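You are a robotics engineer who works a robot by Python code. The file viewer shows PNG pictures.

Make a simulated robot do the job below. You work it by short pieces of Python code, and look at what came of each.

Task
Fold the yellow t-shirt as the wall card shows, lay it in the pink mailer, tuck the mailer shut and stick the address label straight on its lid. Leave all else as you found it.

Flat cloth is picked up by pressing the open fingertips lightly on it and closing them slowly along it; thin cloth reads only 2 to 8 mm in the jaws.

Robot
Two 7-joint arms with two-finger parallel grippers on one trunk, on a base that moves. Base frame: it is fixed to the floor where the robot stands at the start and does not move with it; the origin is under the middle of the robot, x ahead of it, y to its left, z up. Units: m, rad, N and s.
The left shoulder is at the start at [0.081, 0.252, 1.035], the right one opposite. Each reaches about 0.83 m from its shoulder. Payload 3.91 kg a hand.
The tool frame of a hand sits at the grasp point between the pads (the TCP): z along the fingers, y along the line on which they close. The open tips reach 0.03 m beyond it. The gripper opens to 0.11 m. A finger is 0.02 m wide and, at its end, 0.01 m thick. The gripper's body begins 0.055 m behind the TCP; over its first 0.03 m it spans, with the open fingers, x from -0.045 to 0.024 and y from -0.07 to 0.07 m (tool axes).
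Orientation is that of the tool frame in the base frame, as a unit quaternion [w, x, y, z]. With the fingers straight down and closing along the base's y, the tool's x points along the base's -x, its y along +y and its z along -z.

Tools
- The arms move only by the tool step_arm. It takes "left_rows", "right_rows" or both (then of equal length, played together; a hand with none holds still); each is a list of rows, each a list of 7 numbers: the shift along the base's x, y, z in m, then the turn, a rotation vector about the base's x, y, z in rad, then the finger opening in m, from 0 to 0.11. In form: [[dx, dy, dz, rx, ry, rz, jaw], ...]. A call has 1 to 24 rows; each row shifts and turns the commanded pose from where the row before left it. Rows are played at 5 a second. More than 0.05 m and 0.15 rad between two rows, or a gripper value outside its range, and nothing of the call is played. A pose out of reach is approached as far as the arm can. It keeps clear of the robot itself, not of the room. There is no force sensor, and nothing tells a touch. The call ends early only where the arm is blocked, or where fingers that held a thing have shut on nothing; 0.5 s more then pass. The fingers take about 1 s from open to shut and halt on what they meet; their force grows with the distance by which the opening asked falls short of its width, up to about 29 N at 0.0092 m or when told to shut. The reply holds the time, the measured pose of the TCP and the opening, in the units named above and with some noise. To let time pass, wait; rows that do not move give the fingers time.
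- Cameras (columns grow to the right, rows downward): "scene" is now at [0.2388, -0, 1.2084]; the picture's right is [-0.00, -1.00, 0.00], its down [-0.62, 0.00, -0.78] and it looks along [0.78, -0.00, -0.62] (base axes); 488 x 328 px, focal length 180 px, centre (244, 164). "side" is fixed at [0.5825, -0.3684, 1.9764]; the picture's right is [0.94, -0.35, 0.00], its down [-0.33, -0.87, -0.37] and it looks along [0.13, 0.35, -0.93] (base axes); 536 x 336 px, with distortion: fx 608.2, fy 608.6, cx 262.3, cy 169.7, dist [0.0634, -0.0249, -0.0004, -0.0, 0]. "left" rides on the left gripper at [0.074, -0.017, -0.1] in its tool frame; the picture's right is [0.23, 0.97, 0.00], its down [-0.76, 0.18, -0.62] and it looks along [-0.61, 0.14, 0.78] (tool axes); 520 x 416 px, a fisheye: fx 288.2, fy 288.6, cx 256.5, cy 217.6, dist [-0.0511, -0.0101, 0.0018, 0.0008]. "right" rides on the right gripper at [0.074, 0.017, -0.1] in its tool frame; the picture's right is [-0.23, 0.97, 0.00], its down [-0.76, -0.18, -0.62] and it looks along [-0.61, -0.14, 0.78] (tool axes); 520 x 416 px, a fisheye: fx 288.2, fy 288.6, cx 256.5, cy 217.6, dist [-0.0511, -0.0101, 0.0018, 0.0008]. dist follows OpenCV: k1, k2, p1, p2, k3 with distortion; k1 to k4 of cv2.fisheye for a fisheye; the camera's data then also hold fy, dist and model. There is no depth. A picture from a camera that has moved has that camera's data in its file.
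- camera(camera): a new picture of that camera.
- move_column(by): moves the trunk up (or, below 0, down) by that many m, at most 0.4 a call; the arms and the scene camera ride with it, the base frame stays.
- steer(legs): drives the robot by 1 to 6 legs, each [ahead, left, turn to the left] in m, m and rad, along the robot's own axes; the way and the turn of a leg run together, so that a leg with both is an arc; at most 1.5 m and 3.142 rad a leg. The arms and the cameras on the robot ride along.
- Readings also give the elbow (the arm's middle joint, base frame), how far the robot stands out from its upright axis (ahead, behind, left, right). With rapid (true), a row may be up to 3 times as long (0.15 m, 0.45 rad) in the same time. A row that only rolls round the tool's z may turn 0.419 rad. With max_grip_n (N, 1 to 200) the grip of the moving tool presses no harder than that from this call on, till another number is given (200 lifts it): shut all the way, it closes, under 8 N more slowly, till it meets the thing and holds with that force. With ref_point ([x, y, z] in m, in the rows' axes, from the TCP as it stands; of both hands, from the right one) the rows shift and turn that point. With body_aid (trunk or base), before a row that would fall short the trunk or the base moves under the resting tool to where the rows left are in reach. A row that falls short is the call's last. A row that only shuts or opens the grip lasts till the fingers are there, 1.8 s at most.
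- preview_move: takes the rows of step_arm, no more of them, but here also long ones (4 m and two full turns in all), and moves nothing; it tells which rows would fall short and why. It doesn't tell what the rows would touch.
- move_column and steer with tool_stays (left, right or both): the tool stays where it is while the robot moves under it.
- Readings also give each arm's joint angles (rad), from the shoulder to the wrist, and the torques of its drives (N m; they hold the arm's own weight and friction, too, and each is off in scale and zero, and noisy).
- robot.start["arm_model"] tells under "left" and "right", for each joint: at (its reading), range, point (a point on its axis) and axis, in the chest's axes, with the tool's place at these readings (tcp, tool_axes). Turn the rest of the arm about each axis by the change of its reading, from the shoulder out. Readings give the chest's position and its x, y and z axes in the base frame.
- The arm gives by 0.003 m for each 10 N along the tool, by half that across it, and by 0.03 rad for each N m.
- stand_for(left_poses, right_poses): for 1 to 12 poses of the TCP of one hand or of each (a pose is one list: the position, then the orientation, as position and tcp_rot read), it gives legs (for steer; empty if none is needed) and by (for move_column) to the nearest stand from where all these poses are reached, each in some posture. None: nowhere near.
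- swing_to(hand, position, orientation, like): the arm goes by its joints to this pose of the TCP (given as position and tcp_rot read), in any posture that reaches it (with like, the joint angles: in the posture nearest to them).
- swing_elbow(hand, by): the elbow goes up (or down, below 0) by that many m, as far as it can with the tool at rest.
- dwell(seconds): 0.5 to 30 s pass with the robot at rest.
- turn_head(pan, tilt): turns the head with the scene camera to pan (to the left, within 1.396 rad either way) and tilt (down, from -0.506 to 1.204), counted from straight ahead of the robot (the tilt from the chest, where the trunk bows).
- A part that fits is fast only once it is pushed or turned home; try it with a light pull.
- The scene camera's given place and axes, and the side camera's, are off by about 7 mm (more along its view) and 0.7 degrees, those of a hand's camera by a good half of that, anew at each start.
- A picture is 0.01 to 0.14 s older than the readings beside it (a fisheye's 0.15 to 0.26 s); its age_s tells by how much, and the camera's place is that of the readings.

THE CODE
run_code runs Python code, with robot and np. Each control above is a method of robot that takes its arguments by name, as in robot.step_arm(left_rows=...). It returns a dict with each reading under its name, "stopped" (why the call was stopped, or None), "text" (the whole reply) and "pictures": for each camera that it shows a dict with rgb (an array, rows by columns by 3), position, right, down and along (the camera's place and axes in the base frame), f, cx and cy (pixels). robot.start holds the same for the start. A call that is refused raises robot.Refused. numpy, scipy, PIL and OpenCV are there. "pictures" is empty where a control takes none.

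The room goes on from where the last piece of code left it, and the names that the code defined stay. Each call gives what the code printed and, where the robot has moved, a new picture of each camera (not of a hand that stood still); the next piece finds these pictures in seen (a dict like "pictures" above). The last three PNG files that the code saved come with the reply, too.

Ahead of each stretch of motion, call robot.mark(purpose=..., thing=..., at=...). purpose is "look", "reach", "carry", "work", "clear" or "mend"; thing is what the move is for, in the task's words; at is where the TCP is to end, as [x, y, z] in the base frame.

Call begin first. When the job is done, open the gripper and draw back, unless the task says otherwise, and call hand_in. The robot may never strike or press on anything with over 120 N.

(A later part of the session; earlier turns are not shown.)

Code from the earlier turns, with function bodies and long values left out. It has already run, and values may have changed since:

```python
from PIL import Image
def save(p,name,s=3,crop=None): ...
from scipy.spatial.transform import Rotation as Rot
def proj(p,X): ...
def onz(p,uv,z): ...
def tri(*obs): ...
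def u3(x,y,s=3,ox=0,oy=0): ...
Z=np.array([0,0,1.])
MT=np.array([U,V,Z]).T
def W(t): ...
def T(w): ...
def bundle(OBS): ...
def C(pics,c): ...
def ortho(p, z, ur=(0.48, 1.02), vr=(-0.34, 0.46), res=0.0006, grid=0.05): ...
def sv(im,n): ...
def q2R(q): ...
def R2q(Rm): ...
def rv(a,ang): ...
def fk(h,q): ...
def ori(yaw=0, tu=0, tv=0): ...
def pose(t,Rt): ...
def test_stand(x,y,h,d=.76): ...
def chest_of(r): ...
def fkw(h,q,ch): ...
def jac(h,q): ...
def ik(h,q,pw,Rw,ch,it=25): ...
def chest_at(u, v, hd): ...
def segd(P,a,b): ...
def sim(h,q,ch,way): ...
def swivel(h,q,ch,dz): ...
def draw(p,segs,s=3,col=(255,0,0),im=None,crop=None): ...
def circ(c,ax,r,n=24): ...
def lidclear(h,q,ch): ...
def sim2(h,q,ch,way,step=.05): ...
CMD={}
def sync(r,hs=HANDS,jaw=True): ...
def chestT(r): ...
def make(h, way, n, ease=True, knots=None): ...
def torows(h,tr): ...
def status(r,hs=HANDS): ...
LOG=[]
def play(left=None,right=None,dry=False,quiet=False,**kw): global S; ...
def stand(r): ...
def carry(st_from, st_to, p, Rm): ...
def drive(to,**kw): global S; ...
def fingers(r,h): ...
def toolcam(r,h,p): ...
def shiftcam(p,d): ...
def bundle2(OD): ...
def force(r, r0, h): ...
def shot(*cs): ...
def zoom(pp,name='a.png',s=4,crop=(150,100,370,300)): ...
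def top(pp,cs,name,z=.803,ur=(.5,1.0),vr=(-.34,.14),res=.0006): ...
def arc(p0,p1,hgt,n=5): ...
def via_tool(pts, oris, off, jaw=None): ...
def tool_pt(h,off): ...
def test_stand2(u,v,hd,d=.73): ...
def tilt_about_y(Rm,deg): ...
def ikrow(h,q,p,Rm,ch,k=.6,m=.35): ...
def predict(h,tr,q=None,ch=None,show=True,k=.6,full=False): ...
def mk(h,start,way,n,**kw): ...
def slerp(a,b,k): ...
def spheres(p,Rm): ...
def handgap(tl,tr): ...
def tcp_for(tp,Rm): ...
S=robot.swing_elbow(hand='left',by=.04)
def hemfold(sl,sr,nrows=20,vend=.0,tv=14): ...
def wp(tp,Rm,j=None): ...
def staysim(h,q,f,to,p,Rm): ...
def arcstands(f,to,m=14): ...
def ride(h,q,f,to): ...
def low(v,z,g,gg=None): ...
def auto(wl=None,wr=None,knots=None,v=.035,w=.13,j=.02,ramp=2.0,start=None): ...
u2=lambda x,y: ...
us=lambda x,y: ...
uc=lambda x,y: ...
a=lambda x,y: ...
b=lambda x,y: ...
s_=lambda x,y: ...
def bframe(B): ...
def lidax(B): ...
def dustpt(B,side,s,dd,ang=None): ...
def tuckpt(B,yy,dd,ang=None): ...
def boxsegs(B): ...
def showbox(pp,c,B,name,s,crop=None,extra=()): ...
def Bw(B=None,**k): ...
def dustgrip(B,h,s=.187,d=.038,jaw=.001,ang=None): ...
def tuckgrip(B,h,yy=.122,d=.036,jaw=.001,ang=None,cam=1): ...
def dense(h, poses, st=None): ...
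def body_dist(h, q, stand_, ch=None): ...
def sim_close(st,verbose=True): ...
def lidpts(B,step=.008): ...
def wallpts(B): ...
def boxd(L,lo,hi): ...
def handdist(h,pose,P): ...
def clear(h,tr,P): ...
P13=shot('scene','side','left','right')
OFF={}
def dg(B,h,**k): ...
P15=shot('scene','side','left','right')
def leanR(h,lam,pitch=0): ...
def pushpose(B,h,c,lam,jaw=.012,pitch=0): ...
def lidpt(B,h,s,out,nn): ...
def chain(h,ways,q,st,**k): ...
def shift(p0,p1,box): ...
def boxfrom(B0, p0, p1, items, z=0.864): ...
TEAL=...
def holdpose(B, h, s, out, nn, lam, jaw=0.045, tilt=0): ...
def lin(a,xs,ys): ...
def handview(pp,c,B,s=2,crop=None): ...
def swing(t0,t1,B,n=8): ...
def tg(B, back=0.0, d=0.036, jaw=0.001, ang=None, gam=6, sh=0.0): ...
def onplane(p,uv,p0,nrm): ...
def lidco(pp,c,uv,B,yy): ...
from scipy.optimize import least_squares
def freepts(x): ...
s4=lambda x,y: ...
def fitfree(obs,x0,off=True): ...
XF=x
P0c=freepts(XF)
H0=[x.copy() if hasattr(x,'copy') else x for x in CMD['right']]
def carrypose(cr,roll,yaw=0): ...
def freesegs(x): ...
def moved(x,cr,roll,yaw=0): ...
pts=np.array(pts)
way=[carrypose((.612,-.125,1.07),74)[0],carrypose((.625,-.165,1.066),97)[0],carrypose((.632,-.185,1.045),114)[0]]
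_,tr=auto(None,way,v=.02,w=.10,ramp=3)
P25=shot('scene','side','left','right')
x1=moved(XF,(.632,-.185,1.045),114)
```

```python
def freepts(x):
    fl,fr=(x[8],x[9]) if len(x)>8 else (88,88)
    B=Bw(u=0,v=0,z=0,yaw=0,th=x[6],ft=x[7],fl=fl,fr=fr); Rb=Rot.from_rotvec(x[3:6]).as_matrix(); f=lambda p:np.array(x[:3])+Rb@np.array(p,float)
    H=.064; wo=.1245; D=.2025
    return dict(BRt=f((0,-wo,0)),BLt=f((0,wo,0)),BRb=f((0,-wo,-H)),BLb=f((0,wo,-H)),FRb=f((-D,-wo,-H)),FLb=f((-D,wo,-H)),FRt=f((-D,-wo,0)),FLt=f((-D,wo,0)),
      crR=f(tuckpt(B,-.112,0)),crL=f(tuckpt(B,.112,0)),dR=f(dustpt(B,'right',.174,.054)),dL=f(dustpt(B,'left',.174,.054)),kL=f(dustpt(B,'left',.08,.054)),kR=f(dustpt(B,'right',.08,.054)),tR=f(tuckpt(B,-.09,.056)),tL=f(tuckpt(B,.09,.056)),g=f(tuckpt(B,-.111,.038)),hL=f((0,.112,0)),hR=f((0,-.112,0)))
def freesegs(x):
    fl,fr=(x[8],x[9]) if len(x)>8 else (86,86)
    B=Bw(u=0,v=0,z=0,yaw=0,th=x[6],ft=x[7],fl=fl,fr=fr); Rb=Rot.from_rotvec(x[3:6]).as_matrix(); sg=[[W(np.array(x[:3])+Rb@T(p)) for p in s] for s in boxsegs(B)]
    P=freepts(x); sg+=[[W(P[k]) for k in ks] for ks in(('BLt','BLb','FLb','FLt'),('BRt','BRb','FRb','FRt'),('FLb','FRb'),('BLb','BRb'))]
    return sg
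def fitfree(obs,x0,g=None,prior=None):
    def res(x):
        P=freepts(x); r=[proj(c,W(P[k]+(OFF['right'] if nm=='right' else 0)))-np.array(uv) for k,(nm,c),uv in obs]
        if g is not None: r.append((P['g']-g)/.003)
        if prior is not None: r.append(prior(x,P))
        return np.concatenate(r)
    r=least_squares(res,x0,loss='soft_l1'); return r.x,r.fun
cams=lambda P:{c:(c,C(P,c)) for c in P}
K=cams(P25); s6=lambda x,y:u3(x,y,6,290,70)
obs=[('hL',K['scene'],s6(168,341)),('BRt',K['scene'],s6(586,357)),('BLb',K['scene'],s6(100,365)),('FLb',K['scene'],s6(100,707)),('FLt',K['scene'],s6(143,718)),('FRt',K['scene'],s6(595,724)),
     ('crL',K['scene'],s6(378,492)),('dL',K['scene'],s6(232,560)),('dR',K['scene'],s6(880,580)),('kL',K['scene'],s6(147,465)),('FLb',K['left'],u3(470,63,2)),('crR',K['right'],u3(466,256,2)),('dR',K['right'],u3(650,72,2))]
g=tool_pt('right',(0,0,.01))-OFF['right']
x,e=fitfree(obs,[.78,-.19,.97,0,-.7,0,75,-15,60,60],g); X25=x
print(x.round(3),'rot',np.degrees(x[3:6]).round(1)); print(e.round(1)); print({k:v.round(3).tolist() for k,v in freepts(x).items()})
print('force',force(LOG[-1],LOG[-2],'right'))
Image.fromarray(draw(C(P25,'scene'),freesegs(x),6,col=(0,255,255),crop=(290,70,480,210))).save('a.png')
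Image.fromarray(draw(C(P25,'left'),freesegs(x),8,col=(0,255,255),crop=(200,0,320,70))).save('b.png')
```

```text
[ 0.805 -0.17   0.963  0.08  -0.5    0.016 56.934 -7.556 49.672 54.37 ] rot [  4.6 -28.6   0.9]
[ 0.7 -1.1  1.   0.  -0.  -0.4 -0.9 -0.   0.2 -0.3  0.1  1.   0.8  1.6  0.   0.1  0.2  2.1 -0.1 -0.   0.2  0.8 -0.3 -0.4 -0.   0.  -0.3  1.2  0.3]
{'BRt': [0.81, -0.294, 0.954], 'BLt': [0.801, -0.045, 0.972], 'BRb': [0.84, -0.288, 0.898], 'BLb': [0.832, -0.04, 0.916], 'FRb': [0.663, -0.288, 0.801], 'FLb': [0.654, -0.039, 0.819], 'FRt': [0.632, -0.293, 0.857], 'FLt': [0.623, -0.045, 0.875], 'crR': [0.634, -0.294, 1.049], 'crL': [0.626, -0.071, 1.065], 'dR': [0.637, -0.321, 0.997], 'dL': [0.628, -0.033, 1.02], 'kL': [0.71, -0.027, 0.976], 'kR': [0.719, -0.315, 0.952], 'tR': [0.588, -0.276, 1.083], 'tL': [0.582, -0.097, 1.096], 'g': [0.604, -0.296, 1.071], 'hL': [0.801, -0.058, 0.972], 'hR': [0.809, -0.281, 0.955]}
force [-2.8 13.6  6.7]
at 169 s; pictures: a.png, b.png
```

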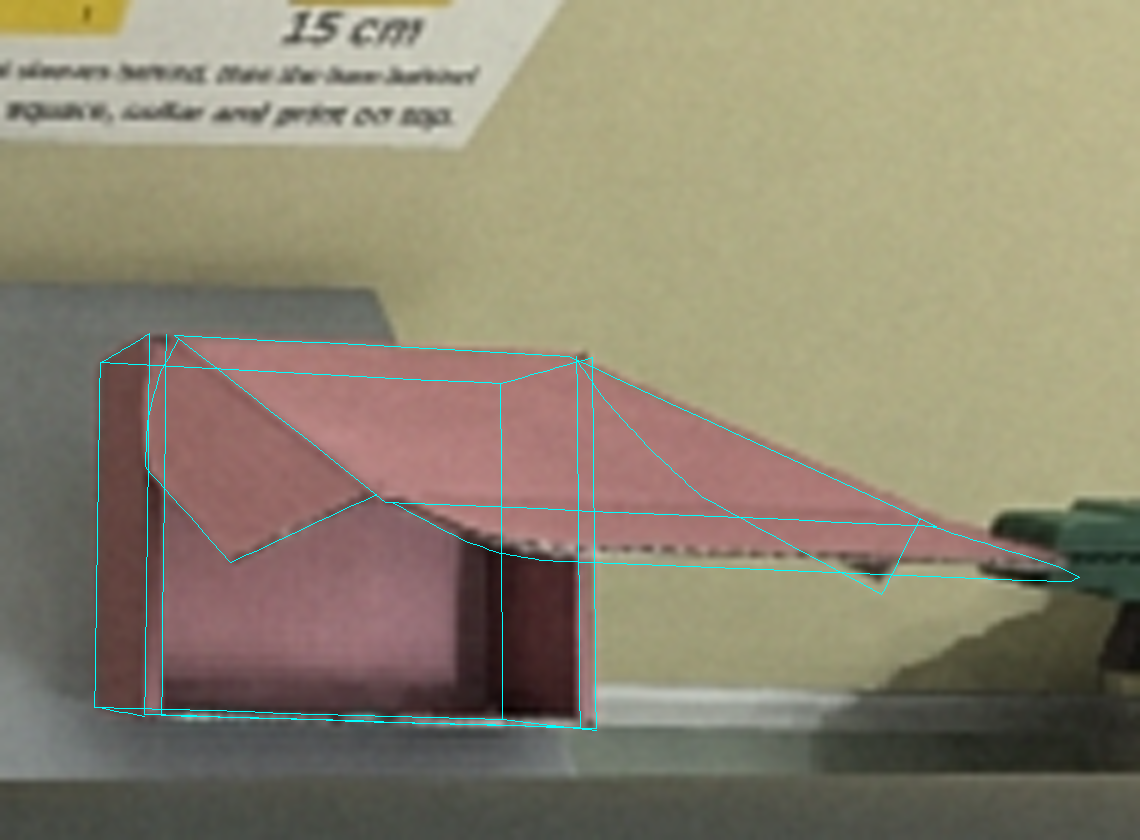

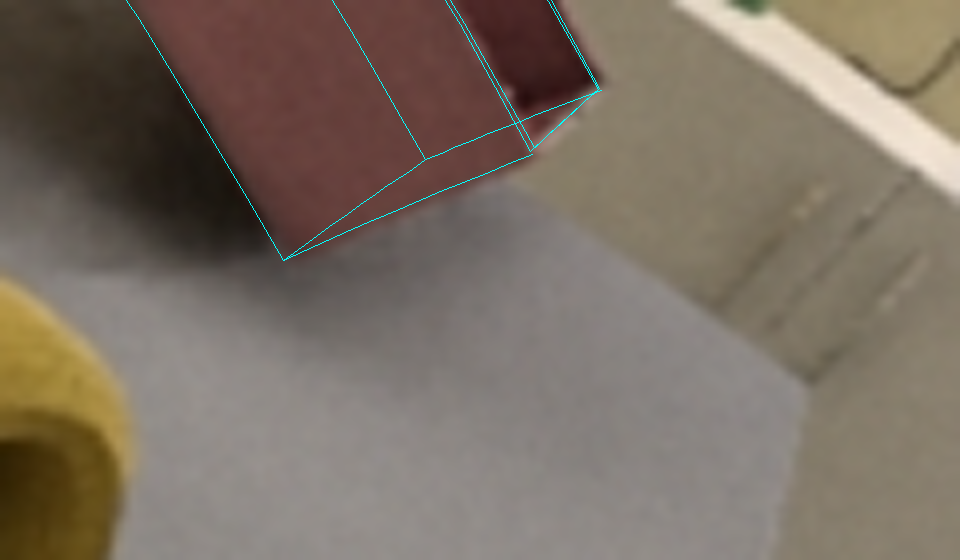

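```python
def flapframe(x):
    B=Bw(u=0,v=0,z=0,yaw=0,th=x[6],ft=x[7]); Rb=Rot.from_rotvec(x[3:6]).as_matrix(); fd=tuckpt(B,0,1)-tuckpt(B,0,0); y=np.array([0,1.,0]); xx=-fd
    return np.array(x[:3])+Rb@tuckpt(B,-.111,.038),Rb@np.array([xx,np.cross(y,xx),y]).T
Rh=MT.T@q2R(S['right_tcp_rot']); ph=T(S['right_position'])
g=ph+Rh@np.array([0,0,.01])-OFF['right']
x,e=fitfree(obs,X25,g,prior=lambda x,P:np.array([flapframe(x)[1][:,0]@Rh[:,1]/.01])); X25=x
print(x.round(3),np.degrees(x[3:6]).round(1),np.abs(e).max().round(1))
pf,Rf=flapframe(x); print('hand in flap frame',(Rf.T@(ph-OFF['right']-pf)).round(4),np.degrees(Rot.from_matrix(Rf.T@Rh).as_rotvec()).round(1),'(gripped at 0,0,-.012; 0,-2,0)')
def boxstate(fe,pitch,yaw,th,ft,roll=0):
    # fe: the front right bottom corner
    Rb=rv(Z,np.radians(yaw))@rv([1,0,0],np.radians(roll))@rv([0,1,0],np.radians(pitch))
    return np.r_[np.array(fe)-Rb@np.array([-.2025,-.1245,-.064]),Rot.from_matrix(Rb).as_rotvec(),th,ft,50,50]
print(Rot.from_rotvec(x[3:6]).as_euler('ZXY',degrees=True).round(1))
```

```text
[  0.805  -0.169   0.963   0.08   -0.5     0.016  56.923 -12.473  49.697  54.431] [  4.6 -28.6   0.9] 2.1
hand in flap frame [-0.0002  0.0002 -0.0135] [-2.6 -0.5  0. ] (gripped at 0,0,-.012; 0,-2,0)
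[  2.    4.2 -28.7]
at 169 s; pictures: none, as the robot has not moved
```

```python
GOFF=np.array([0,0,-.0135]); GROT=rv([0,1,0],np.radians(-.5))
def handfor(x,jaw=.001):
    pf,Rf=flapframe(x); return (pf+Rf@GOFF+OFF['right'],Rf@GROT,jaw)
def boxat(c,pitch,yaw,th,ft,lift=0.):
    fe=np.r_[c,.801+lift]+rv(Z,np.radians(yaw))@np.array([-.10125,-.1245,0]); return boxstate(fe,pitch,yaw,th,ft)
c0=(freepts(X25)['FRb']+rv(Z,np.radians(2))@np.array([.10125,.1245,0]))[:2]; print(c0.round(3))
stA=[boxat(c0,-27,2,60,-3),boxat(c0+[-.004,-.002],-19,-4,61,-1),boxat(c0+[-.010,-.006],-9,-14,62,0),boxat((.75,-.172),0,-26,62,0)]
stB=[boxat((.775,-.178),0,-42,62,0),boxat((.808,-.184),0,-58,62,0),boxat((.835,-.188),0,-74,62,0),boxat((.852,-.19),0,-90,62,0)]
wA=[handfor(x) for x in stA]; wB=[handfor(x) for x in stB]
print('from',CMD['right'][0].round(3),[w[0].round(3).tolist() for w in wA+wB])
_,tA=auto(None,wA,v=.014,w=.07,ramp=2); Q=predict('right',tA,k=1); print(len(tA),np.round([q[5] for q in Q],2))
tB=dense('right',wB,tA[-1]); Q=predict('right',tB,Q[-1],k=1); print(np.round([q[5] for q in Q],2),np.round([q[4] for q in Q],2))
print(robot.preview_move(right_rows=torows('right',tA))['text'])
```

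```text
[ 0.759 -0.16 ]
from [ 0.608 -0.314  1.07 ] [[0.619, -0.294, 1.081], [0.644, -0.283, 1.087], [0.67, -0.278, 1.085], [0.689, -0.284, 1.074], [0.687, -0.268, 1.074], [0.7, -0.246, 1.074], [0.716, -0.217, 1.074], [0.73, -0.184, 1.074]]
right q [-0.47  1.5   0.3   1.53  0.15  1.2   0.62] err 0.0000 margin 0.17 lid 0.406 step 0.06 elbow [ 0.33 -0.42  1.2 ]
14 [1.83 1.79 1.74 1.68 1.64 1.59 1.54 1.49 1.44 1.38 1.32 1.27 1.22 1.2 ]
right q [-0.05  0.78  0.07  2.36 -0.29 -0.61  0.52] err 0.0001 margin 0.16 lid 0.212 step 0.21 elbow [ 0.27 -0.32  1.  ]
[ 1.12  0.98  0.81  0.64  0.45  0.25  0.05 -0.16 -0.37 -0.53 -0.61] [ 0.06 -0.02 -0.07 -0.08 -0.08 -0.07 -0.09 -0.12 -0.18 -0.25 -0.29]
every row is in reach
at 169 s; pictures: scene, side
```

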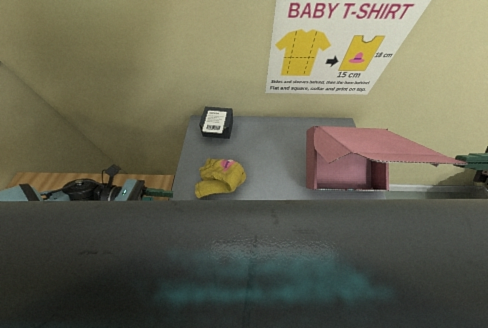

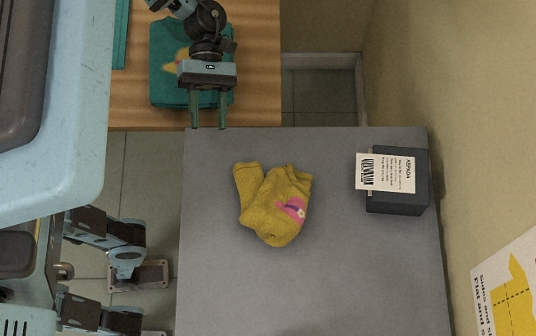

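```python
play(None,tA)
P26=shot('scene','side','left','right')
x1=stA[-1]
Image.fromarray(draw(C(P26,'scene'),freesegs(x1),6,col=(0,255,255),crop=(270,70,460,210))).save('a.png')
Image.fromarray(draw(C(P26,'right'),freesegs(np.r_[x1[:3]+OFF['right'],x1[3:]]),2,col=(0,255,255))).save('b.png')
Image.fromarray(draw(C(P26,'left'),freesegs(x1),6,col=(0,255,255),crop=(150,0,320,70))).save('c.png')
```

```text
right [ 0.6895 -0.2847  1.0739] off [ 0.1 -0.7 -0.4] rot [-0.1 -0.4 -0.1] gap 0.002 q [-0.46  1.5   0.28  1.53  0.15  1.2   0.61] tau [7.83, 12.84, 4.18, -0.05, 0.64, 0.1, 0.13] elb [ 0.33 -0.42  1.2 ]
at 172 s; pictures: scene, right, side, a.png, b.png, c.png
```

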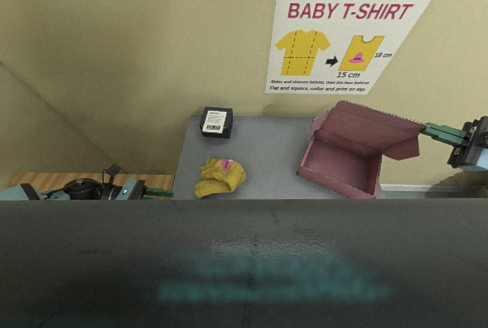

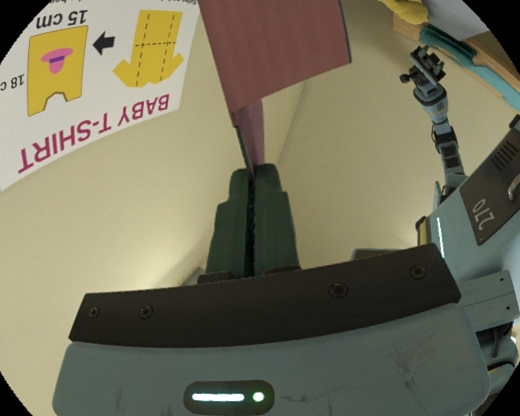

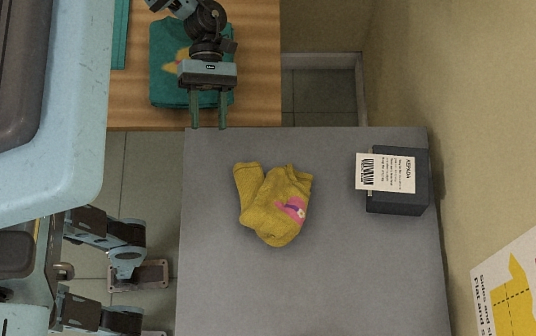

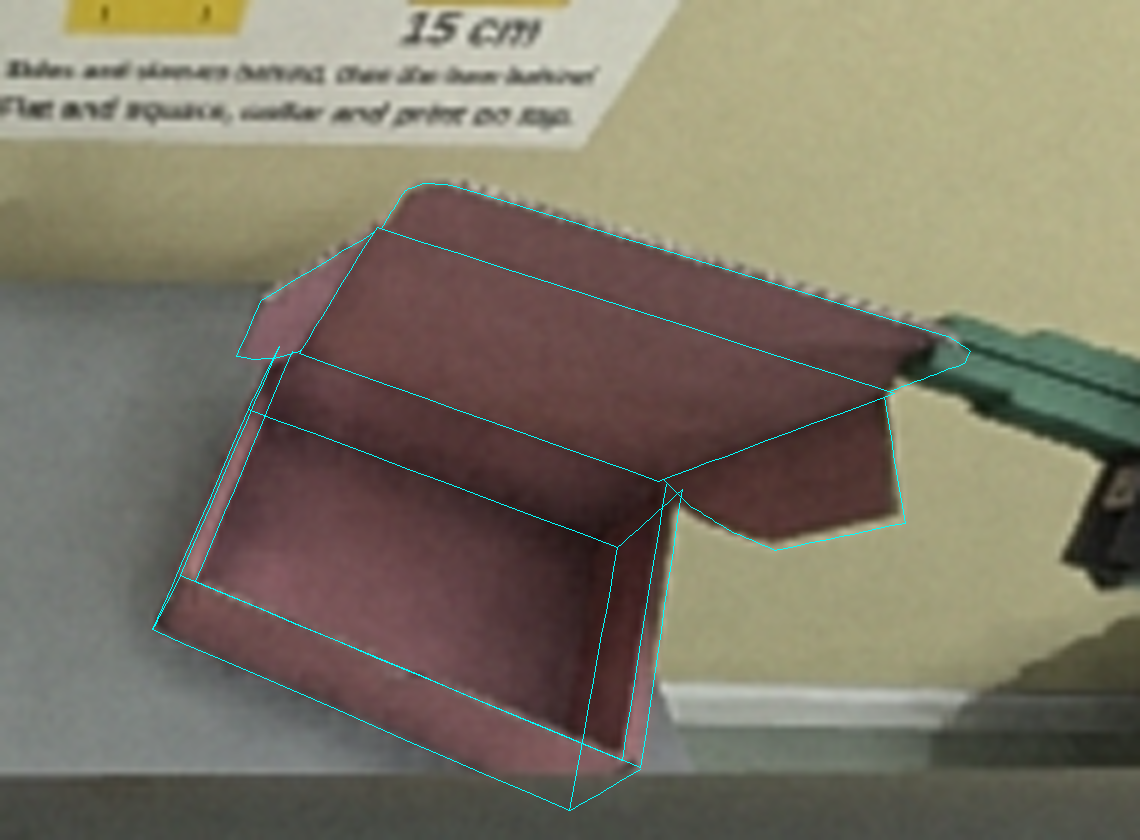

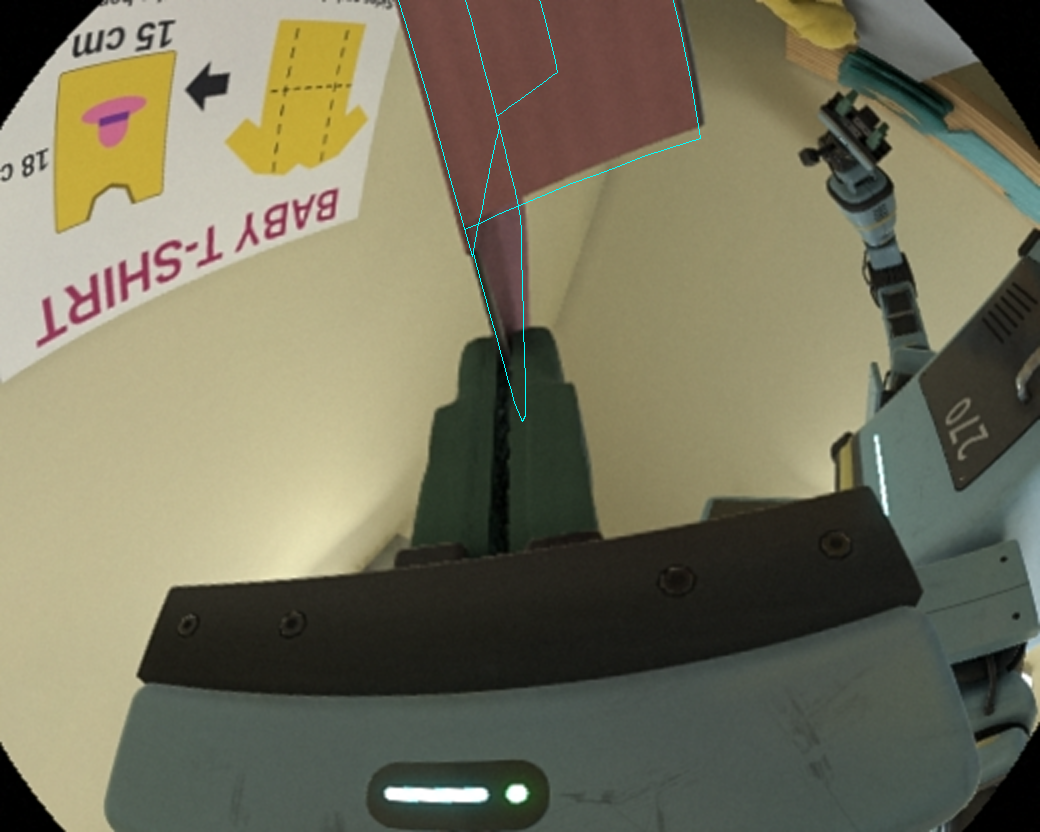

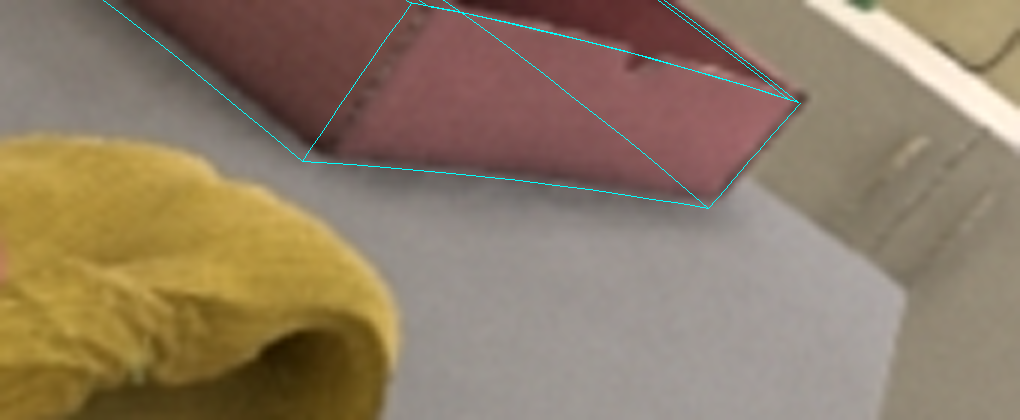

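```python
_,tB=auto(None,wB,v=.018,w=.085,ramp=2)
print(len(tB),robot.preview_move(right_rows=torows('right',tB))['text'])
play(None,tB)
P27=shot('scene','side','left','right')
x1=stB[-1]
Image.fromarray(draw(C(P27,'scene'),freesegs(x1),6,col=(0,255,255),crop=(260,70,450,210))).save('a.png')
im=ortho(C(P27,'side'),.812,(.56,.84),(.12,.40),.0003,.02); sv(im,'b.png')
im=ortho(C(P27,'left'),.812,(.56,.84),(.12,.40),.0003,.02); sv(im,'c.png')
```

```text
15 every row is in reach
right [ 0.7305 -0.186   1.0742] off [ 0.  -1.6 -0.1] rot [-0.   0.   0.1] gap 0.002 q [-0.05  0.75  0.09  2.35 -0.26 -0.6   0.48] tau [6.72, 9.27, 2.12, 4.46, -0.51, 0.5, 0.05] elb [ 0.27 -0.32  0.99]
at 175 s; pictures: scene, right, side, a.png, b.png, c.png
```

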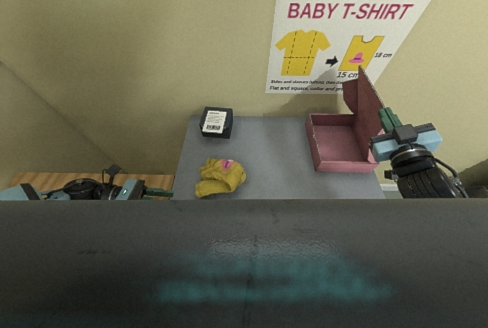

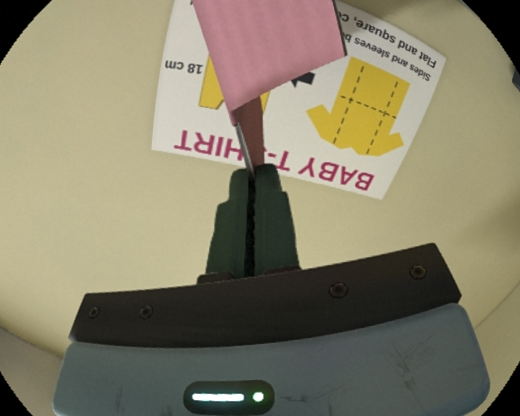

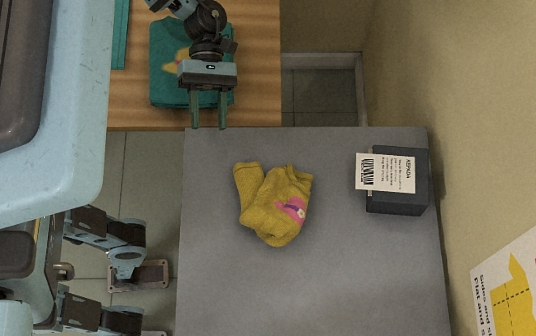

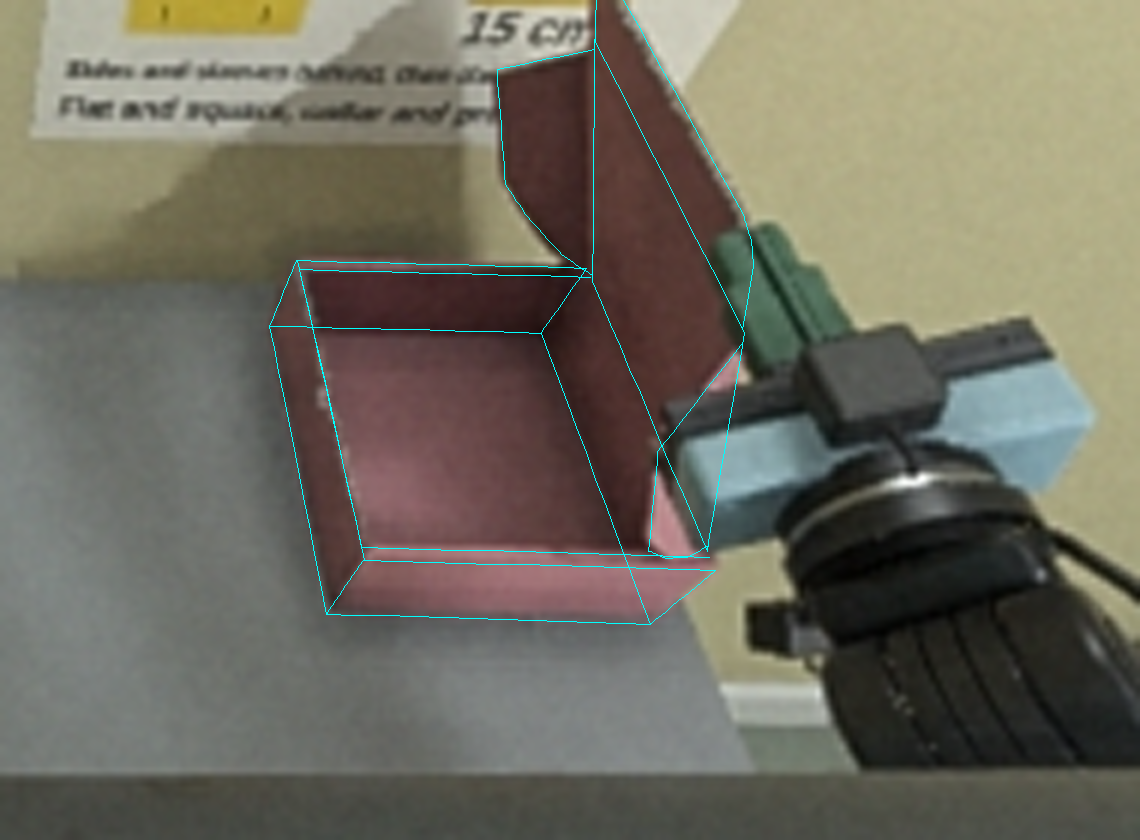

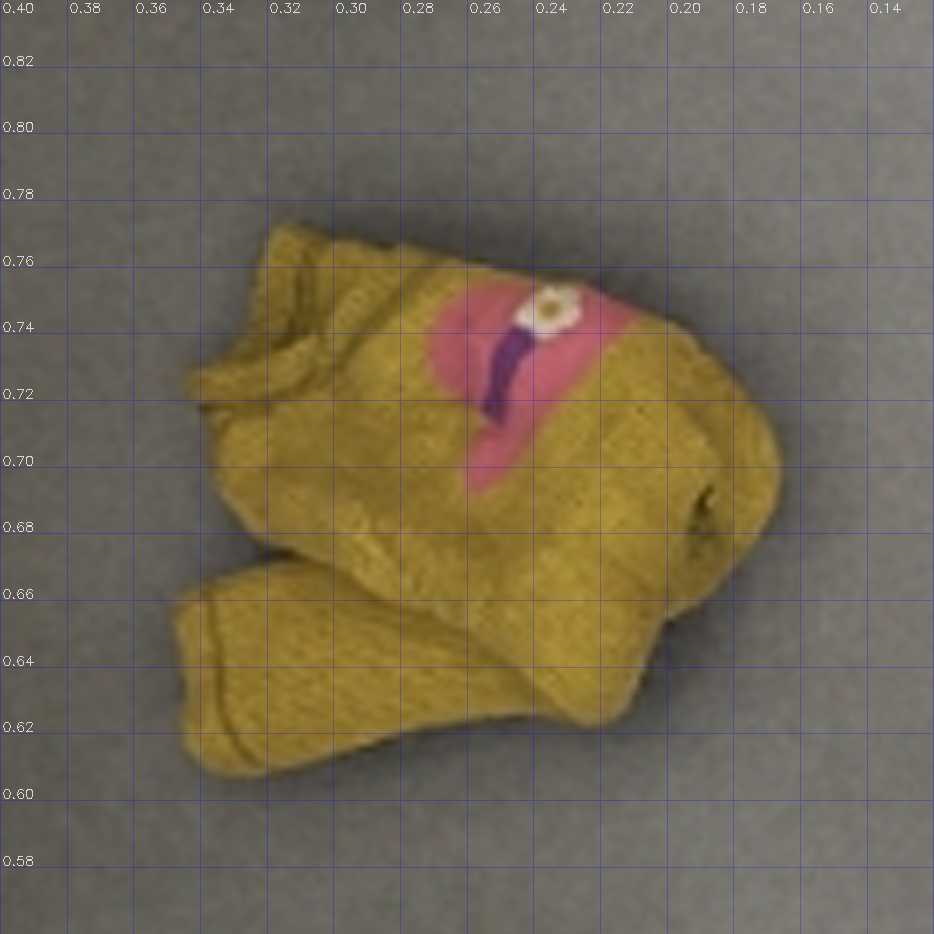

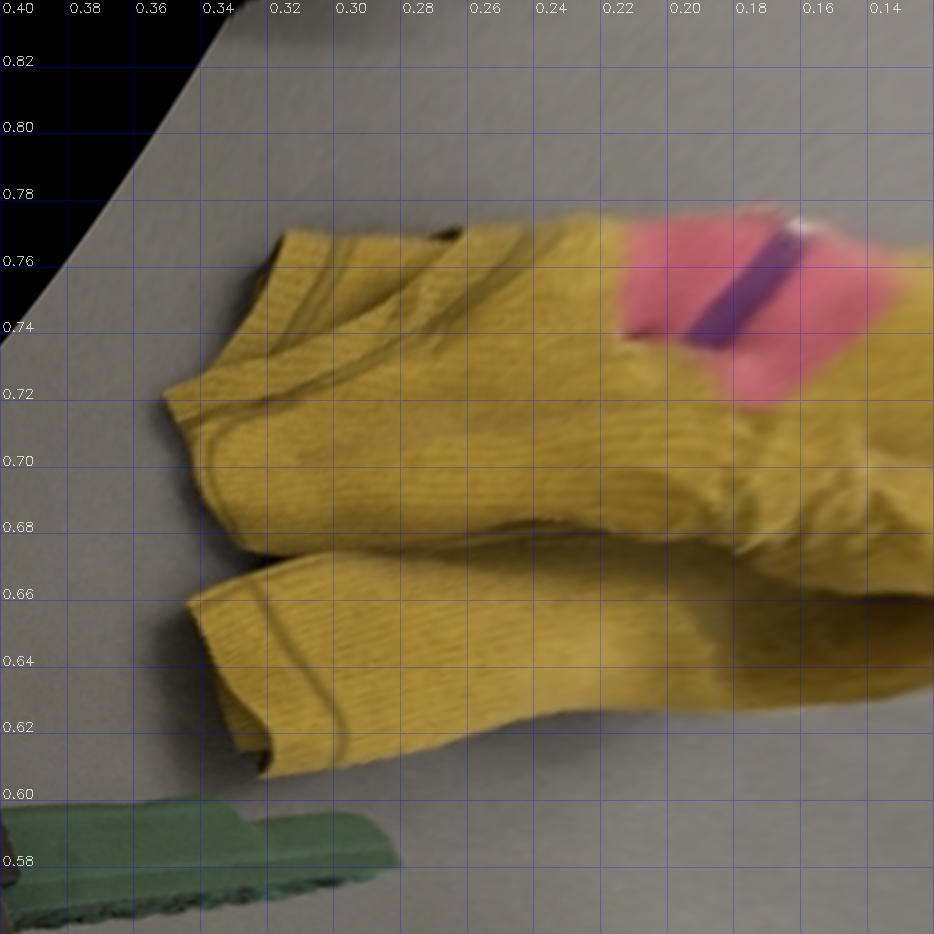

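```python
save(P27['side'],'a.png',10,(345,135,445,225))
save(P15['right'],'b.png',7,(20,0,170,80))
save(P13['left'],'c.png',7,(60,0,210,60))
```

```text
at 175 s; pictures: a.png, b.png, c.png
```

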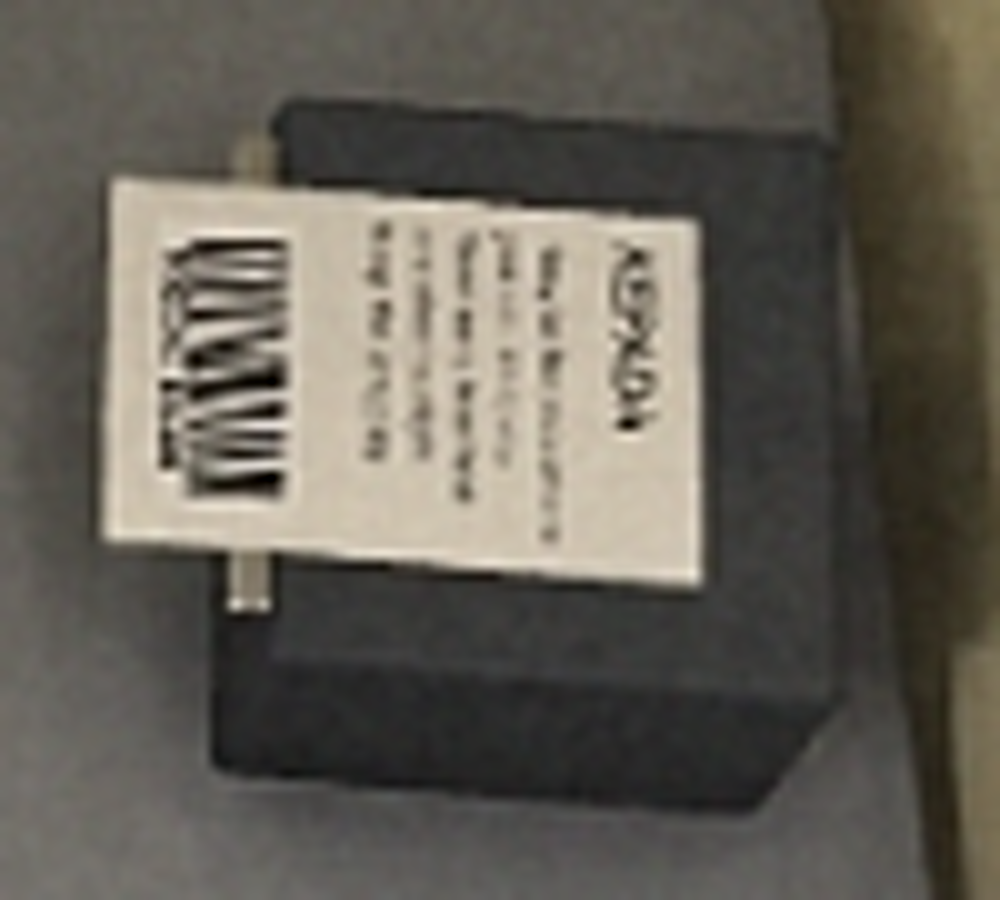

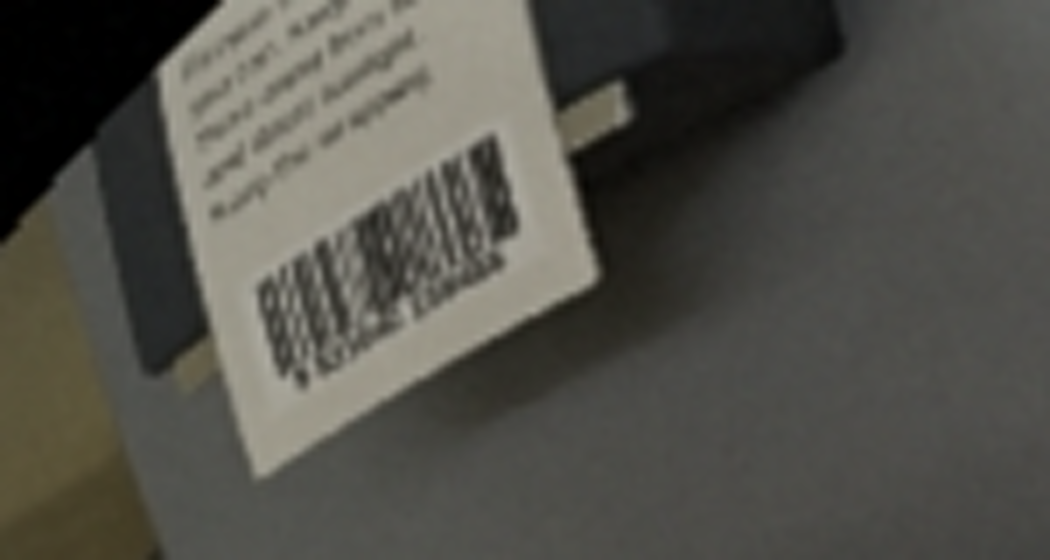

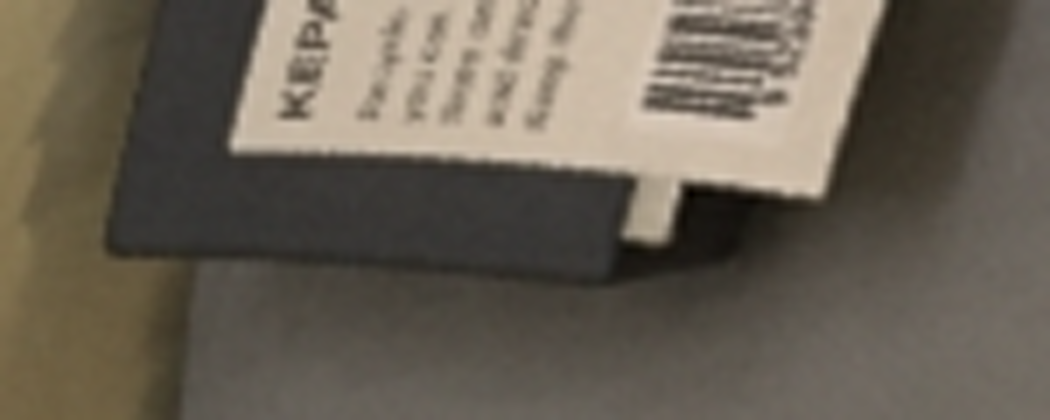

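```python
sd=C(P27,'side'); r15=C(P15,'right'); l13=C(P13,'left'); a=lambda x,y:u3(x,y,10,345,135); b=lambda x,y:u3(x,y,7,20,0); c=lambda x,y:u3(x,y,7,60,0)
LAB={}
for nm,ob in(('NL',[(sd,a(111,176)),(r15,b(256,480)),(l13,c(822,201))]),('NR',[(sd,a(103,541)),(r15,b(602,280))]),('FL',[(sd,a(700,219)),(l13,c(229,151))]),('disp NL',[(sd,a(280,102)),(r15,b(146,378)),(l13,c(607,282))]),('disp FL',[(sd,a(838,138)),(l13,c(107,251))]),('bar R',[(sd,a(232,610)),(r15,b(632,120))])):
    X,e=tri(*ob); LAB[nm]=T(X); print(nm,T(X).round(4),e)
print('FR',T(onz(sd,a(704,587),LAB['FL'][2])).round(4),'disp bottom NR',T(onz(sd,a(212,770),.8)).round(4),T(onz(r15,b(845,52),.8)).round(4))
BOXP=stB[-1]; Pp=freepts(BOXP)
def boxcloud(x):
    B=Bw(u=0,v=0,z=0,yaw=0,th=x[6],ft=x[7],fl=x[8],fr=x[9]); PL,PD=lidpts(B,.016); P=np.vstack([PL,PD['left'][::3],PD['right'][::3],wallpts(B)[::3]])
    return np.array(x[:3])+P@Rot.from_rotvec(x[3:6]).as_matrix().T
DISP=np.array([[u,v,.885] for u in np.linspace(.852,.99,15) for v in np.linspace(.235,.345,12)])
LID=np.vstack([boxcloud(BOXP),DISP]); print(LID.shape)
```

```text
NL [0.8553 0.3437 0.8646] [array([0.3, 1.1]), array([-0.3,  1.7]), array([-1.2,  0.7])]
NR [0.8548 0.2787 0.837 ] [array([0.6, 0.1]), array([0.2, 0.8])]
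FL [0.9678 0.3337 0.8718] [array([-0.3,  0.3]), array([-0.6,  0.4])]
disp NL [0.8902 0.3607 0.8638] [array([0.5, 0.9]), array([-0.2,  1.4]), array([-0.7,  0.6])]
disp FL [0.9971 0.3526 0.8671] [array([-0.6,  0.7]), array([-1. ,  0.9])]
bar R [0.8785 0.261  0.8441] [array([0.7, 0.5]), array([-0.4,  1.3])]
FR [0.9627 0.2576 0.8718] disp bottom NR [0.8791 0.2433 0.8   ] [0.8817 0.2372 0.8   ]
(1605, 3)
at 175 s; pictures: none, as the robot has not moved
```

```python
DISP[:,2]=.868; LID=np.vstack([boxcloud(BOXP),DISP])
def hdir(az,incl,cam):
    # fingers point to azimuth az, incl degrees from straight down; closing axis level; cam=+1: camera on the upper side
    a=np.radians(az); i=np.radians(incl); hz=np.array([np.cos(a),np.sin(a),0]); z=hz*np.sin(i)-np.array(Z)*np.cos(i); x=cam*(hz*np.cos(i)+np.array(Z)*np.sin(i))
    return np.array([x,np.cross(z,x),z]).T
cl=CMD['left']; cr=CMD['right']; Rp=ori(204)
wl=[((.575,.405,.925),slerp(cl[1],Rp,.2),.045),((.62,.385,.935),slerp(cl[1],Rp,.55),.042),((.675,.34,.905),slerp(cl[1],Rp,.92),.04),((.694,.324,.862),Rp,.038)]
fd=-cr[1][:,0]; Rw=hdir(100,90,-1)
wr=[(cr[0]-cr[1][:,2]*.004,cr[1],.02),(cr[0]+fd*.04-cr[1][:,2]*.012,cr[1],.03),((.70,-.09,1.125),slerp(cr[1],Rw,.45),.05),((.68,.01,1.10),Rw,.07)]
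tl,tr=auto(wl,wr,knots=[.14,.38,.7,1])
print(len(tl),'R vs box',[handdist('right',x,LID).min() for x in tr])
print('L vs teal',clear('left',tl,TEAL),'lowest',min(x[0][2] for x in tl))
ql=predict('left',tl,k=1)[-1]; Q=predict('right',tr,k=1); qr=Q[-1]; print(np.round([q[5] for q in Q],2),np.round([q[4] for q in Q],2))
print(robot.preview_move(left_rows=torows('left',tl[:24]),right_rows=torows('right',tr[:24]))['text'])
print('lift')
ql,sl=chain('left',[[((.694,.324,.833),Rp,.003)],[((.68,.32,.95),hdir(10,5,1),None),((.63,.32,1.12),hdir(-25,18,1),None),((.60,.33,1.25),hdir(-55,28,1),None)]],ql,tl[-1])
qr,sr=chain('right',[[((.69,.2,1.09),hdir(120,85,-1),None),((.645,.265,1.09),hdir(125,80,-1),None)]],qr,tr[-1])
print('spread / lay')
RL=lambda tu,tv:ori(180,tu,tv)
chain('left',[[((.605,.34,1.21),RL(25,10),None)],[((.605,.2,1.03),RL(20,25),None),((.605,.06,.845),RL(15,25),None)]],ql,sl)
chain('right',[[((.74,.29,1.16),hdir(150,45,-1),None),((.81,.34,1.21),RL(5,25),None)],[((.81,.2,1.03),RL(5,25),None),((.81,.06,.845),RL(5,20),None)]],qr,sr)
```

```text
24 R vs box [np.float64(-0.0021), np.float64(0.0004), np.float64(0.0035), np.float64(0.0062), np.float64(0.0065), np.float64(0.0065), np.float64(0.0067), np.float64(0.0122), np.float64(0.0201), np.float64(0.0256), np.float64(0.0291), np.float64(0.0354), np.float64(0.0459), np.float64(0.0541), np.float64(0.0609), np.float64(0.0521), np.float64(0.0466), np.float64(0.0334), np.float64(0.0264), np.float64(0.0177), np.float64(0.0151), np.float64(0.011), np.float64(-0.0101), np.float64(-0.021)]
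L vs teal [0.093  0.0664 0.0266 0.1395] lowest 0.862
left q [ 1.38  0.59 -1.56  1.76 -1.97  1.42  1.58] err 0.0001 margin 0.22 lid 0.121 step 0.51 elbow [0.55 0.59 1.11]
right q [-0.87  2.29  0.49  1.83  0.61  1.14  0.71] err 0.0001 margin 0.04 lid -0.016 step 0.22 elbow [ 0.53 -0.32  1.31]
[-0.6  -0.6  -0.6  -0.6  -0.61 -0.64 -0.68 -0.72 -0.75 -0.67 -0.57 -0.45 -0.33 -0.19 -0.05  0.1   0.28  0.45  0.6   0.74  0.88  1.    1.09  1.14] [-0.26 -0.26 -0.27 -0.27 -0.26 -0.25 -0.23 -0.21 -0.21 -0.09  0.04  0.15  0.25  0.33  0.39  0.46  0.65  0.67  0.68  0.67  0.66  0.64  0.63  0.61]
every row is in reach
lift
left q [ 1.34  0.57 -1.58  1.7  -2.01  1.37  1.56] err 0.0000 margin 0.60 lid 0.110 step 0.02 elbow [0.55 0.58 1.1 ]
left q [ 1.95  0.91 -1.01  2.29 -1.27  1.56  0.47] err 0.0000 margin 0.16 lid 0.118 step 0.14 elbow [0.5  0.67 1.28]
right q [-1.15  2.57  1.14  1.62  0.18  0.89  1.17] err 0.1474 margin 0.00 lid -0.019 step 0.20 elbow [ 0.6  -0.23  1.27]
spread / lay
left q [ 2.32  0.7  -1.51  2.36 -1.46  1.75  1.56] err 0.0000 margin 0.13 lid 0.458 step 0.13 elbow [0.52 0.62 1.37]
left q [ 1.45 -0.4  -1.96  1.23 -2.03  1.71  1.66] err 0.0017 margin 0.00 lid 0.127 step 0.14 elbow [0.56 0.27 1.12]
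right q [-1.02  2.57  1.55  1.33 -1.25  1.19  1.34] err 0.3466 margin 0.00 lid 0.089 step 0.15 elbow [ 0.59 -0.23  1.32]
right q [-1.15  2.57  0.82  1.42 -1.13  0.52  0.78] err 0.3334 margin 0.00 lid 0.002 step 0.07 elbow [ 0.6  -0.24  1.26]
at 175 s; pictures: scene, side
```

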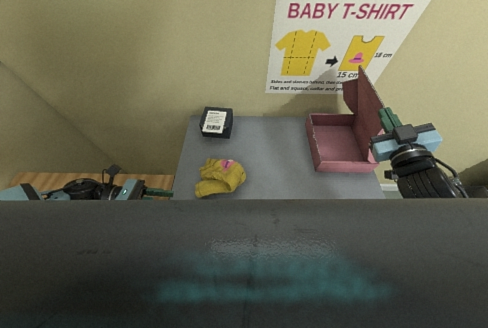

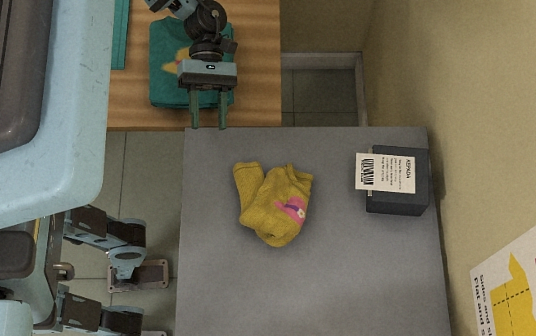

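```python
def show(h,tr,q=None,every=3):
    Q,clr,em,mg=predict(h,tr,q,k=1,show=False,full=True); Qa=np.array(Q); st=np.abs(np.diff(Qa,axis=0)).max() if len(Q)>1 else 0
    print(h,len(tr),'err %.4f mg %.2f obst %.3f hand %.3f step %.2f'%(em,mg,clr,min(handdist(h,x,LID).min() for x in tr[min(3,len(tr)-1):]),st),'q',Q[-1].round(2),'elb',fkw(h,Q[-1],chestT(S))[2][3].round(2))
    return Q[-1],tr[-1]
def chain(h,ways,q,st):
    for wy in ways: q,st=show(h,dense(h,wy,st),q)
    return q,st
def wristpose(w,Rm,j=None): return (np.array(w)+Rm[:,2]*.19,Rm,j)
def rollz(Rm,a): return Rm@rv([0,0,1],np.radians(a))
qr0=np.array(S['right_joint angles']); ql0=np.array(S['left_joint angles'])
ex=(cr[0]-cr[1][:,2]*.022+fd*.008,cr[1],.028)
for cam in(-1,1):
  for zz in(1.0,1.05):
    print('cam',cam,zz)
    R1=hdir(30,86,-1); R2=hdir(60,86,-1); R3=hdir(88,86,-1)
    if cam==-1: Rs=[rollz(R1,-22),rollz(R2,-10),R3]
    else: Rs=[rollz(R1,-60),rollz(R2,-120),hdir(88,86,1)]
    a0=np.degrees(Rot.from_matrix(hdir(0,90,-1).T@cr[1]).as_rotvec()).round(0)
    way=[ex,wristpose((.545,-.15,1.06),Rs[0],.04),wristpose((.58,-.09,(1.06+zz)/2),Rs[1],.055),wristpose((.62,-.03,zz+.02),Rs[2],.07)]
    q,st=chain('right',[way,[((.645,.265,1.09),hdir(115,80,cam),None)],[((.74,.29,1.16),hdir(145,45,cam),None),((.81,.34,1.21),ori(180 if cam<0 else 0,5,25),None)],[((.81,.2,1.03),ori(180 if cam<0 else 0,5,20),None),((.81,.06,.845),ori(180 if cam<0 else 0,5,10),None)]],qr0,cr)
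print(a0)
print('left')
for mid in([((.575,.40,.935),holdpose(Bw(th=45),'left',.15,0,.03,50)[1],.045),((.64,.37,.93),ori(190,10,-18),.042)],[((.575,.40,.935),holdpose(Bw(th=60),'left',.15,0,.03,72)[1],.045),((.63,.375,.935),ori(185,3,-35),.042)]):
    chain('left',[mid+[((.694,.324,.862),Rp,.038)]],ql0,cl)
```

```text
cam -1 1.0
right 16 err 0.0001 mg 0.08 obst 0.057 hand 0.018 step 0.22 q [ 1.37  0.85 -1.75  2.05  0.34  0.29  0.68] elb [ 0.53 -0.31  1.12]
right 6 err 0.0001 mg 0.48 obst 0.071 hand 0.177 step 0.13 q [ 1.9   0.38 -2.02  1.7   0.28  0.69  1.12] elb [ 0.63 -0.17  1.25]
right 16 err 0.0001 mg 0.12 obst 0.122 hand 0.237 step 0.22 q [ 2.32 -0.25 -2.1   0.77 -0.55  1.14  0.87] elb [0.59 0.03 1.37]
right 15 err 0.0000 mg 0.19 obst 0.054 hand 0.074 step 0.11 q [ 1.84  0.32 -2.28  1.34 -1.31  0.7   0.95] elb [ 0.63 -0.16  1.22]
cam -1 1.05
right 16 err 0.0001 mg 0.08 obst 0.057 hand 0.019 step 0.24 q [ 1.54  0.88 -1.8   2.15  0.49  0.24  0.65] elb [ 0.54 -0.31  1.16]
right 6 err 0.0001 mg 0.40 obst 0.082 hand 0.178 step 0.12 q [ 1.95  0.35 -2.08  1.7   0.39  0.71  1.04] elb [ 0.63 -0.16  1.26]
right 16 err 0.0001 mg 0.11 obst 0.131 hand 0.237 step 0.22 q [ 2.33 -0.25 -2.11  0.77 -0.54  1.13  0.86] elb [0.58 0.03 1.37]
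right 15 err 0.0000 mg 0.19 obst 0.054 hand 0.074 step 0.11 q [ 1.84  0.32 -2.28  1.34 -1.31  0.7   0.95] elb [ 0.63 -0.16  1.22]
cam 1 1.0
right 28 err 0.0001 mg 0.08 obst 0.057 hand 0.006 step 0.12 q [ 0.67  0.71 -0.88  2.05 -1.17  0.57 -1.18] elb [ 0.44 -0.28  1.  ]
right 6 err 0.0000 mg 0.48 obst 0.069 hand 0.177 step 0.11 q [ 1.14  0.33 -1.01  1.7  -1.06  1.02 -1.06] elb [ 0.57 -0.16  1.04]
right 16 err 0.0001 mg 0.16 obst 0.068 hand 0.257 step 0.22 q [ 2.04 -0.19 -1.42  0.77 -1.35  1.38 -2.09] elb [0.61 0.02 1.31]
right 15 err 0.0000 mg 0.25 obst 0.029 hand 0.074 step 0.11 q [ 1.56  0.45 -1.79  1.34 -1.7   1.01 -2.17] elb [ 0.61 -0.19  1.15]
cam 1 1.05
right 28 err 0.0001 mg 0.08 obst 0.057 hand 0.006 step 0.12 q [ 0.89  0.81 -1.04  2.15 -1.11  0.43 -1.05] elb [ 0.48 -0.3   1.04]
right 6 err 0.0000 mg 0.40 obst 0.067 hand 0.178 step 0.11 q [ 1.21  0.37 -1.11  1.7  -0.97  0.94 -1.11] elb [ 0.58 -0.17  1.06]
right 16 err 0.0001 mg 0.16 obst 0.069 hand 0.257 step 0.22 q [ 2.06 -0.19 -1.46  0.77 -1.3   1.37 -2.09] elb [0.61 0.02 1.31]
right 15 err 0.0000 mg 0.25 obst 0.030 hand 0.074 step 0.11 q [ 1.59  0.45 -1.84  1.34 -1.67  0.98 -2.16] elb [ 0.61 -0.19  1.15]
[ -0.  -0. -28.]
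left
left 18 err 0.0001 mg 0.12 obst 0.121 hand 0.114 step 0.67 q [ 1.85  0.46 -2.19  1.76  1.48 -0.98 -1.45] elb [0.59 0.56 1.23]
left 19 err 0.0001 mg 0.35 obst 0.121 hand 0.114 step 0.40 q [ 1.6   0.57 -1.84  1.76 -1.84  1.23  1.64] elb [0.57 0.58 1.16]
at 175 s; pictures: none, as the robot has not moved
```

```python
Rp=ori(24)
wl=[((.572,.402,.925),slerp(cl[1],Rp,.15),.045),((.615,.385,.935),slerp(cl[1],Rp,.5),.042),((.672,.342,.905),slerp(cl[1],Rp,.9),.04),((.694,.324,.862),Rp,.038)]
ql,sl=chain('left',[wl,[((.694,.324,.833),Rp,.003)],[((.68,.32,.95),hdir(10,5,-1),None),((.63,.32,1.12),hdir(-25,15,-1),None),((.60,.33,1.25),hdir(-55,25,-1),None)],
   [((.605,.34,1.21),ori(0,15,10),None)],[((.605,.2,1.03),ori(0,12,15),None),((.605,.06,.845),ori(0,10,8),None)]],ql0,cl)
R1=hdir(30,86,-1); R2=hdir(60,86,-1); R3=hdir(88,86,-1)
wr=[ex,wristpose((.545,-.15,1.06),rollz(R1,-22),.04),wristpose((.585,-.10,1.05),rollz(R2,-10),.055),wristpose((.635,-.07,1.06),hdir(80,86,-1),.07)]
tl,tr=auto(wl,wr,knots=[.14,.42,.73,1])
show('left',tl); show('right',tr); print(tr[-1][0].round(3),handgap(tl,tr).min(),[handdist('right',x,LID).min() for x in tr[:8]],clear('left',tl,TEAL))
print(robot.preview_move(left_rows=torows('left',tl[:24]),right_rows=torows('right',tr[:24]))['text'])
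```

```text
left 18 err 0.0000 mg 0.56 obst 0.121 hand 0.101 step 0.12 q [ 1.41  0.59 -1.59  1.76 -1.95  1.4  -1.55] elb [0.55 0.59 1.12]
left 4 err 0.0000 mg 0.62 obst 0.110 hand 0.091 step 0.02 q [ 1.37  0.57 -1.61  1.7  -1.99  1.35 -1.57] elb [0.55 0.58 1.1 ]
left 15 err 0.0000 mg 0.19 obst 0.118 hand 0.162 step 0.13 q [ 1.99  0.88 -1.05  2.26 -1.25  1.6  -2.67] elb [0.5  0.67 1.29]
left 10 err 0.0001 mg 0.22 obst 0.454 hand 0.389 step 0.13 q [ 2.34  0.68 -1.55  2.25 -1.31  1.74 -1.65] elb [0.52 0.61 1.37]
left 15 err 0.0000 mg 0.14 obst 0.136 hand 0.118 step 0.10 q [ 1.58 -0.26 -1.98  1.45 -1.92  1.37 -1.36] elb [0.59 0.32 1.15]
left 19 err 0.0000 mg 0.56 obst 0.121 hand 0.101 step 0.13 q [ 1.41  0.59 -1.6   1.76 -1.95  1.39 -1.55] elb [0.55 0.59 1.12]
right 19 err 0.0001 mg 0.08 obst 0.054 hand 0.003 step 0.25 q [ 1.45  0.98 -1.7   2.1   0.43  0.26  0.7 ] elb [ 0.51 -0.34  1.15]
[0.668 0.117 1.047] 0.129 [np.float64(-0.002), np.float64(0.002), np.float64(0.011), np.float64(0.011), np.float64(0.0027), np.float64(0.0247), np.float64(0.0506), np.float64(0.0571)] [0.0923 0.0699 0.0308 0.142 ]
every row is in reach
at 175 s; pictures: scene, side
```

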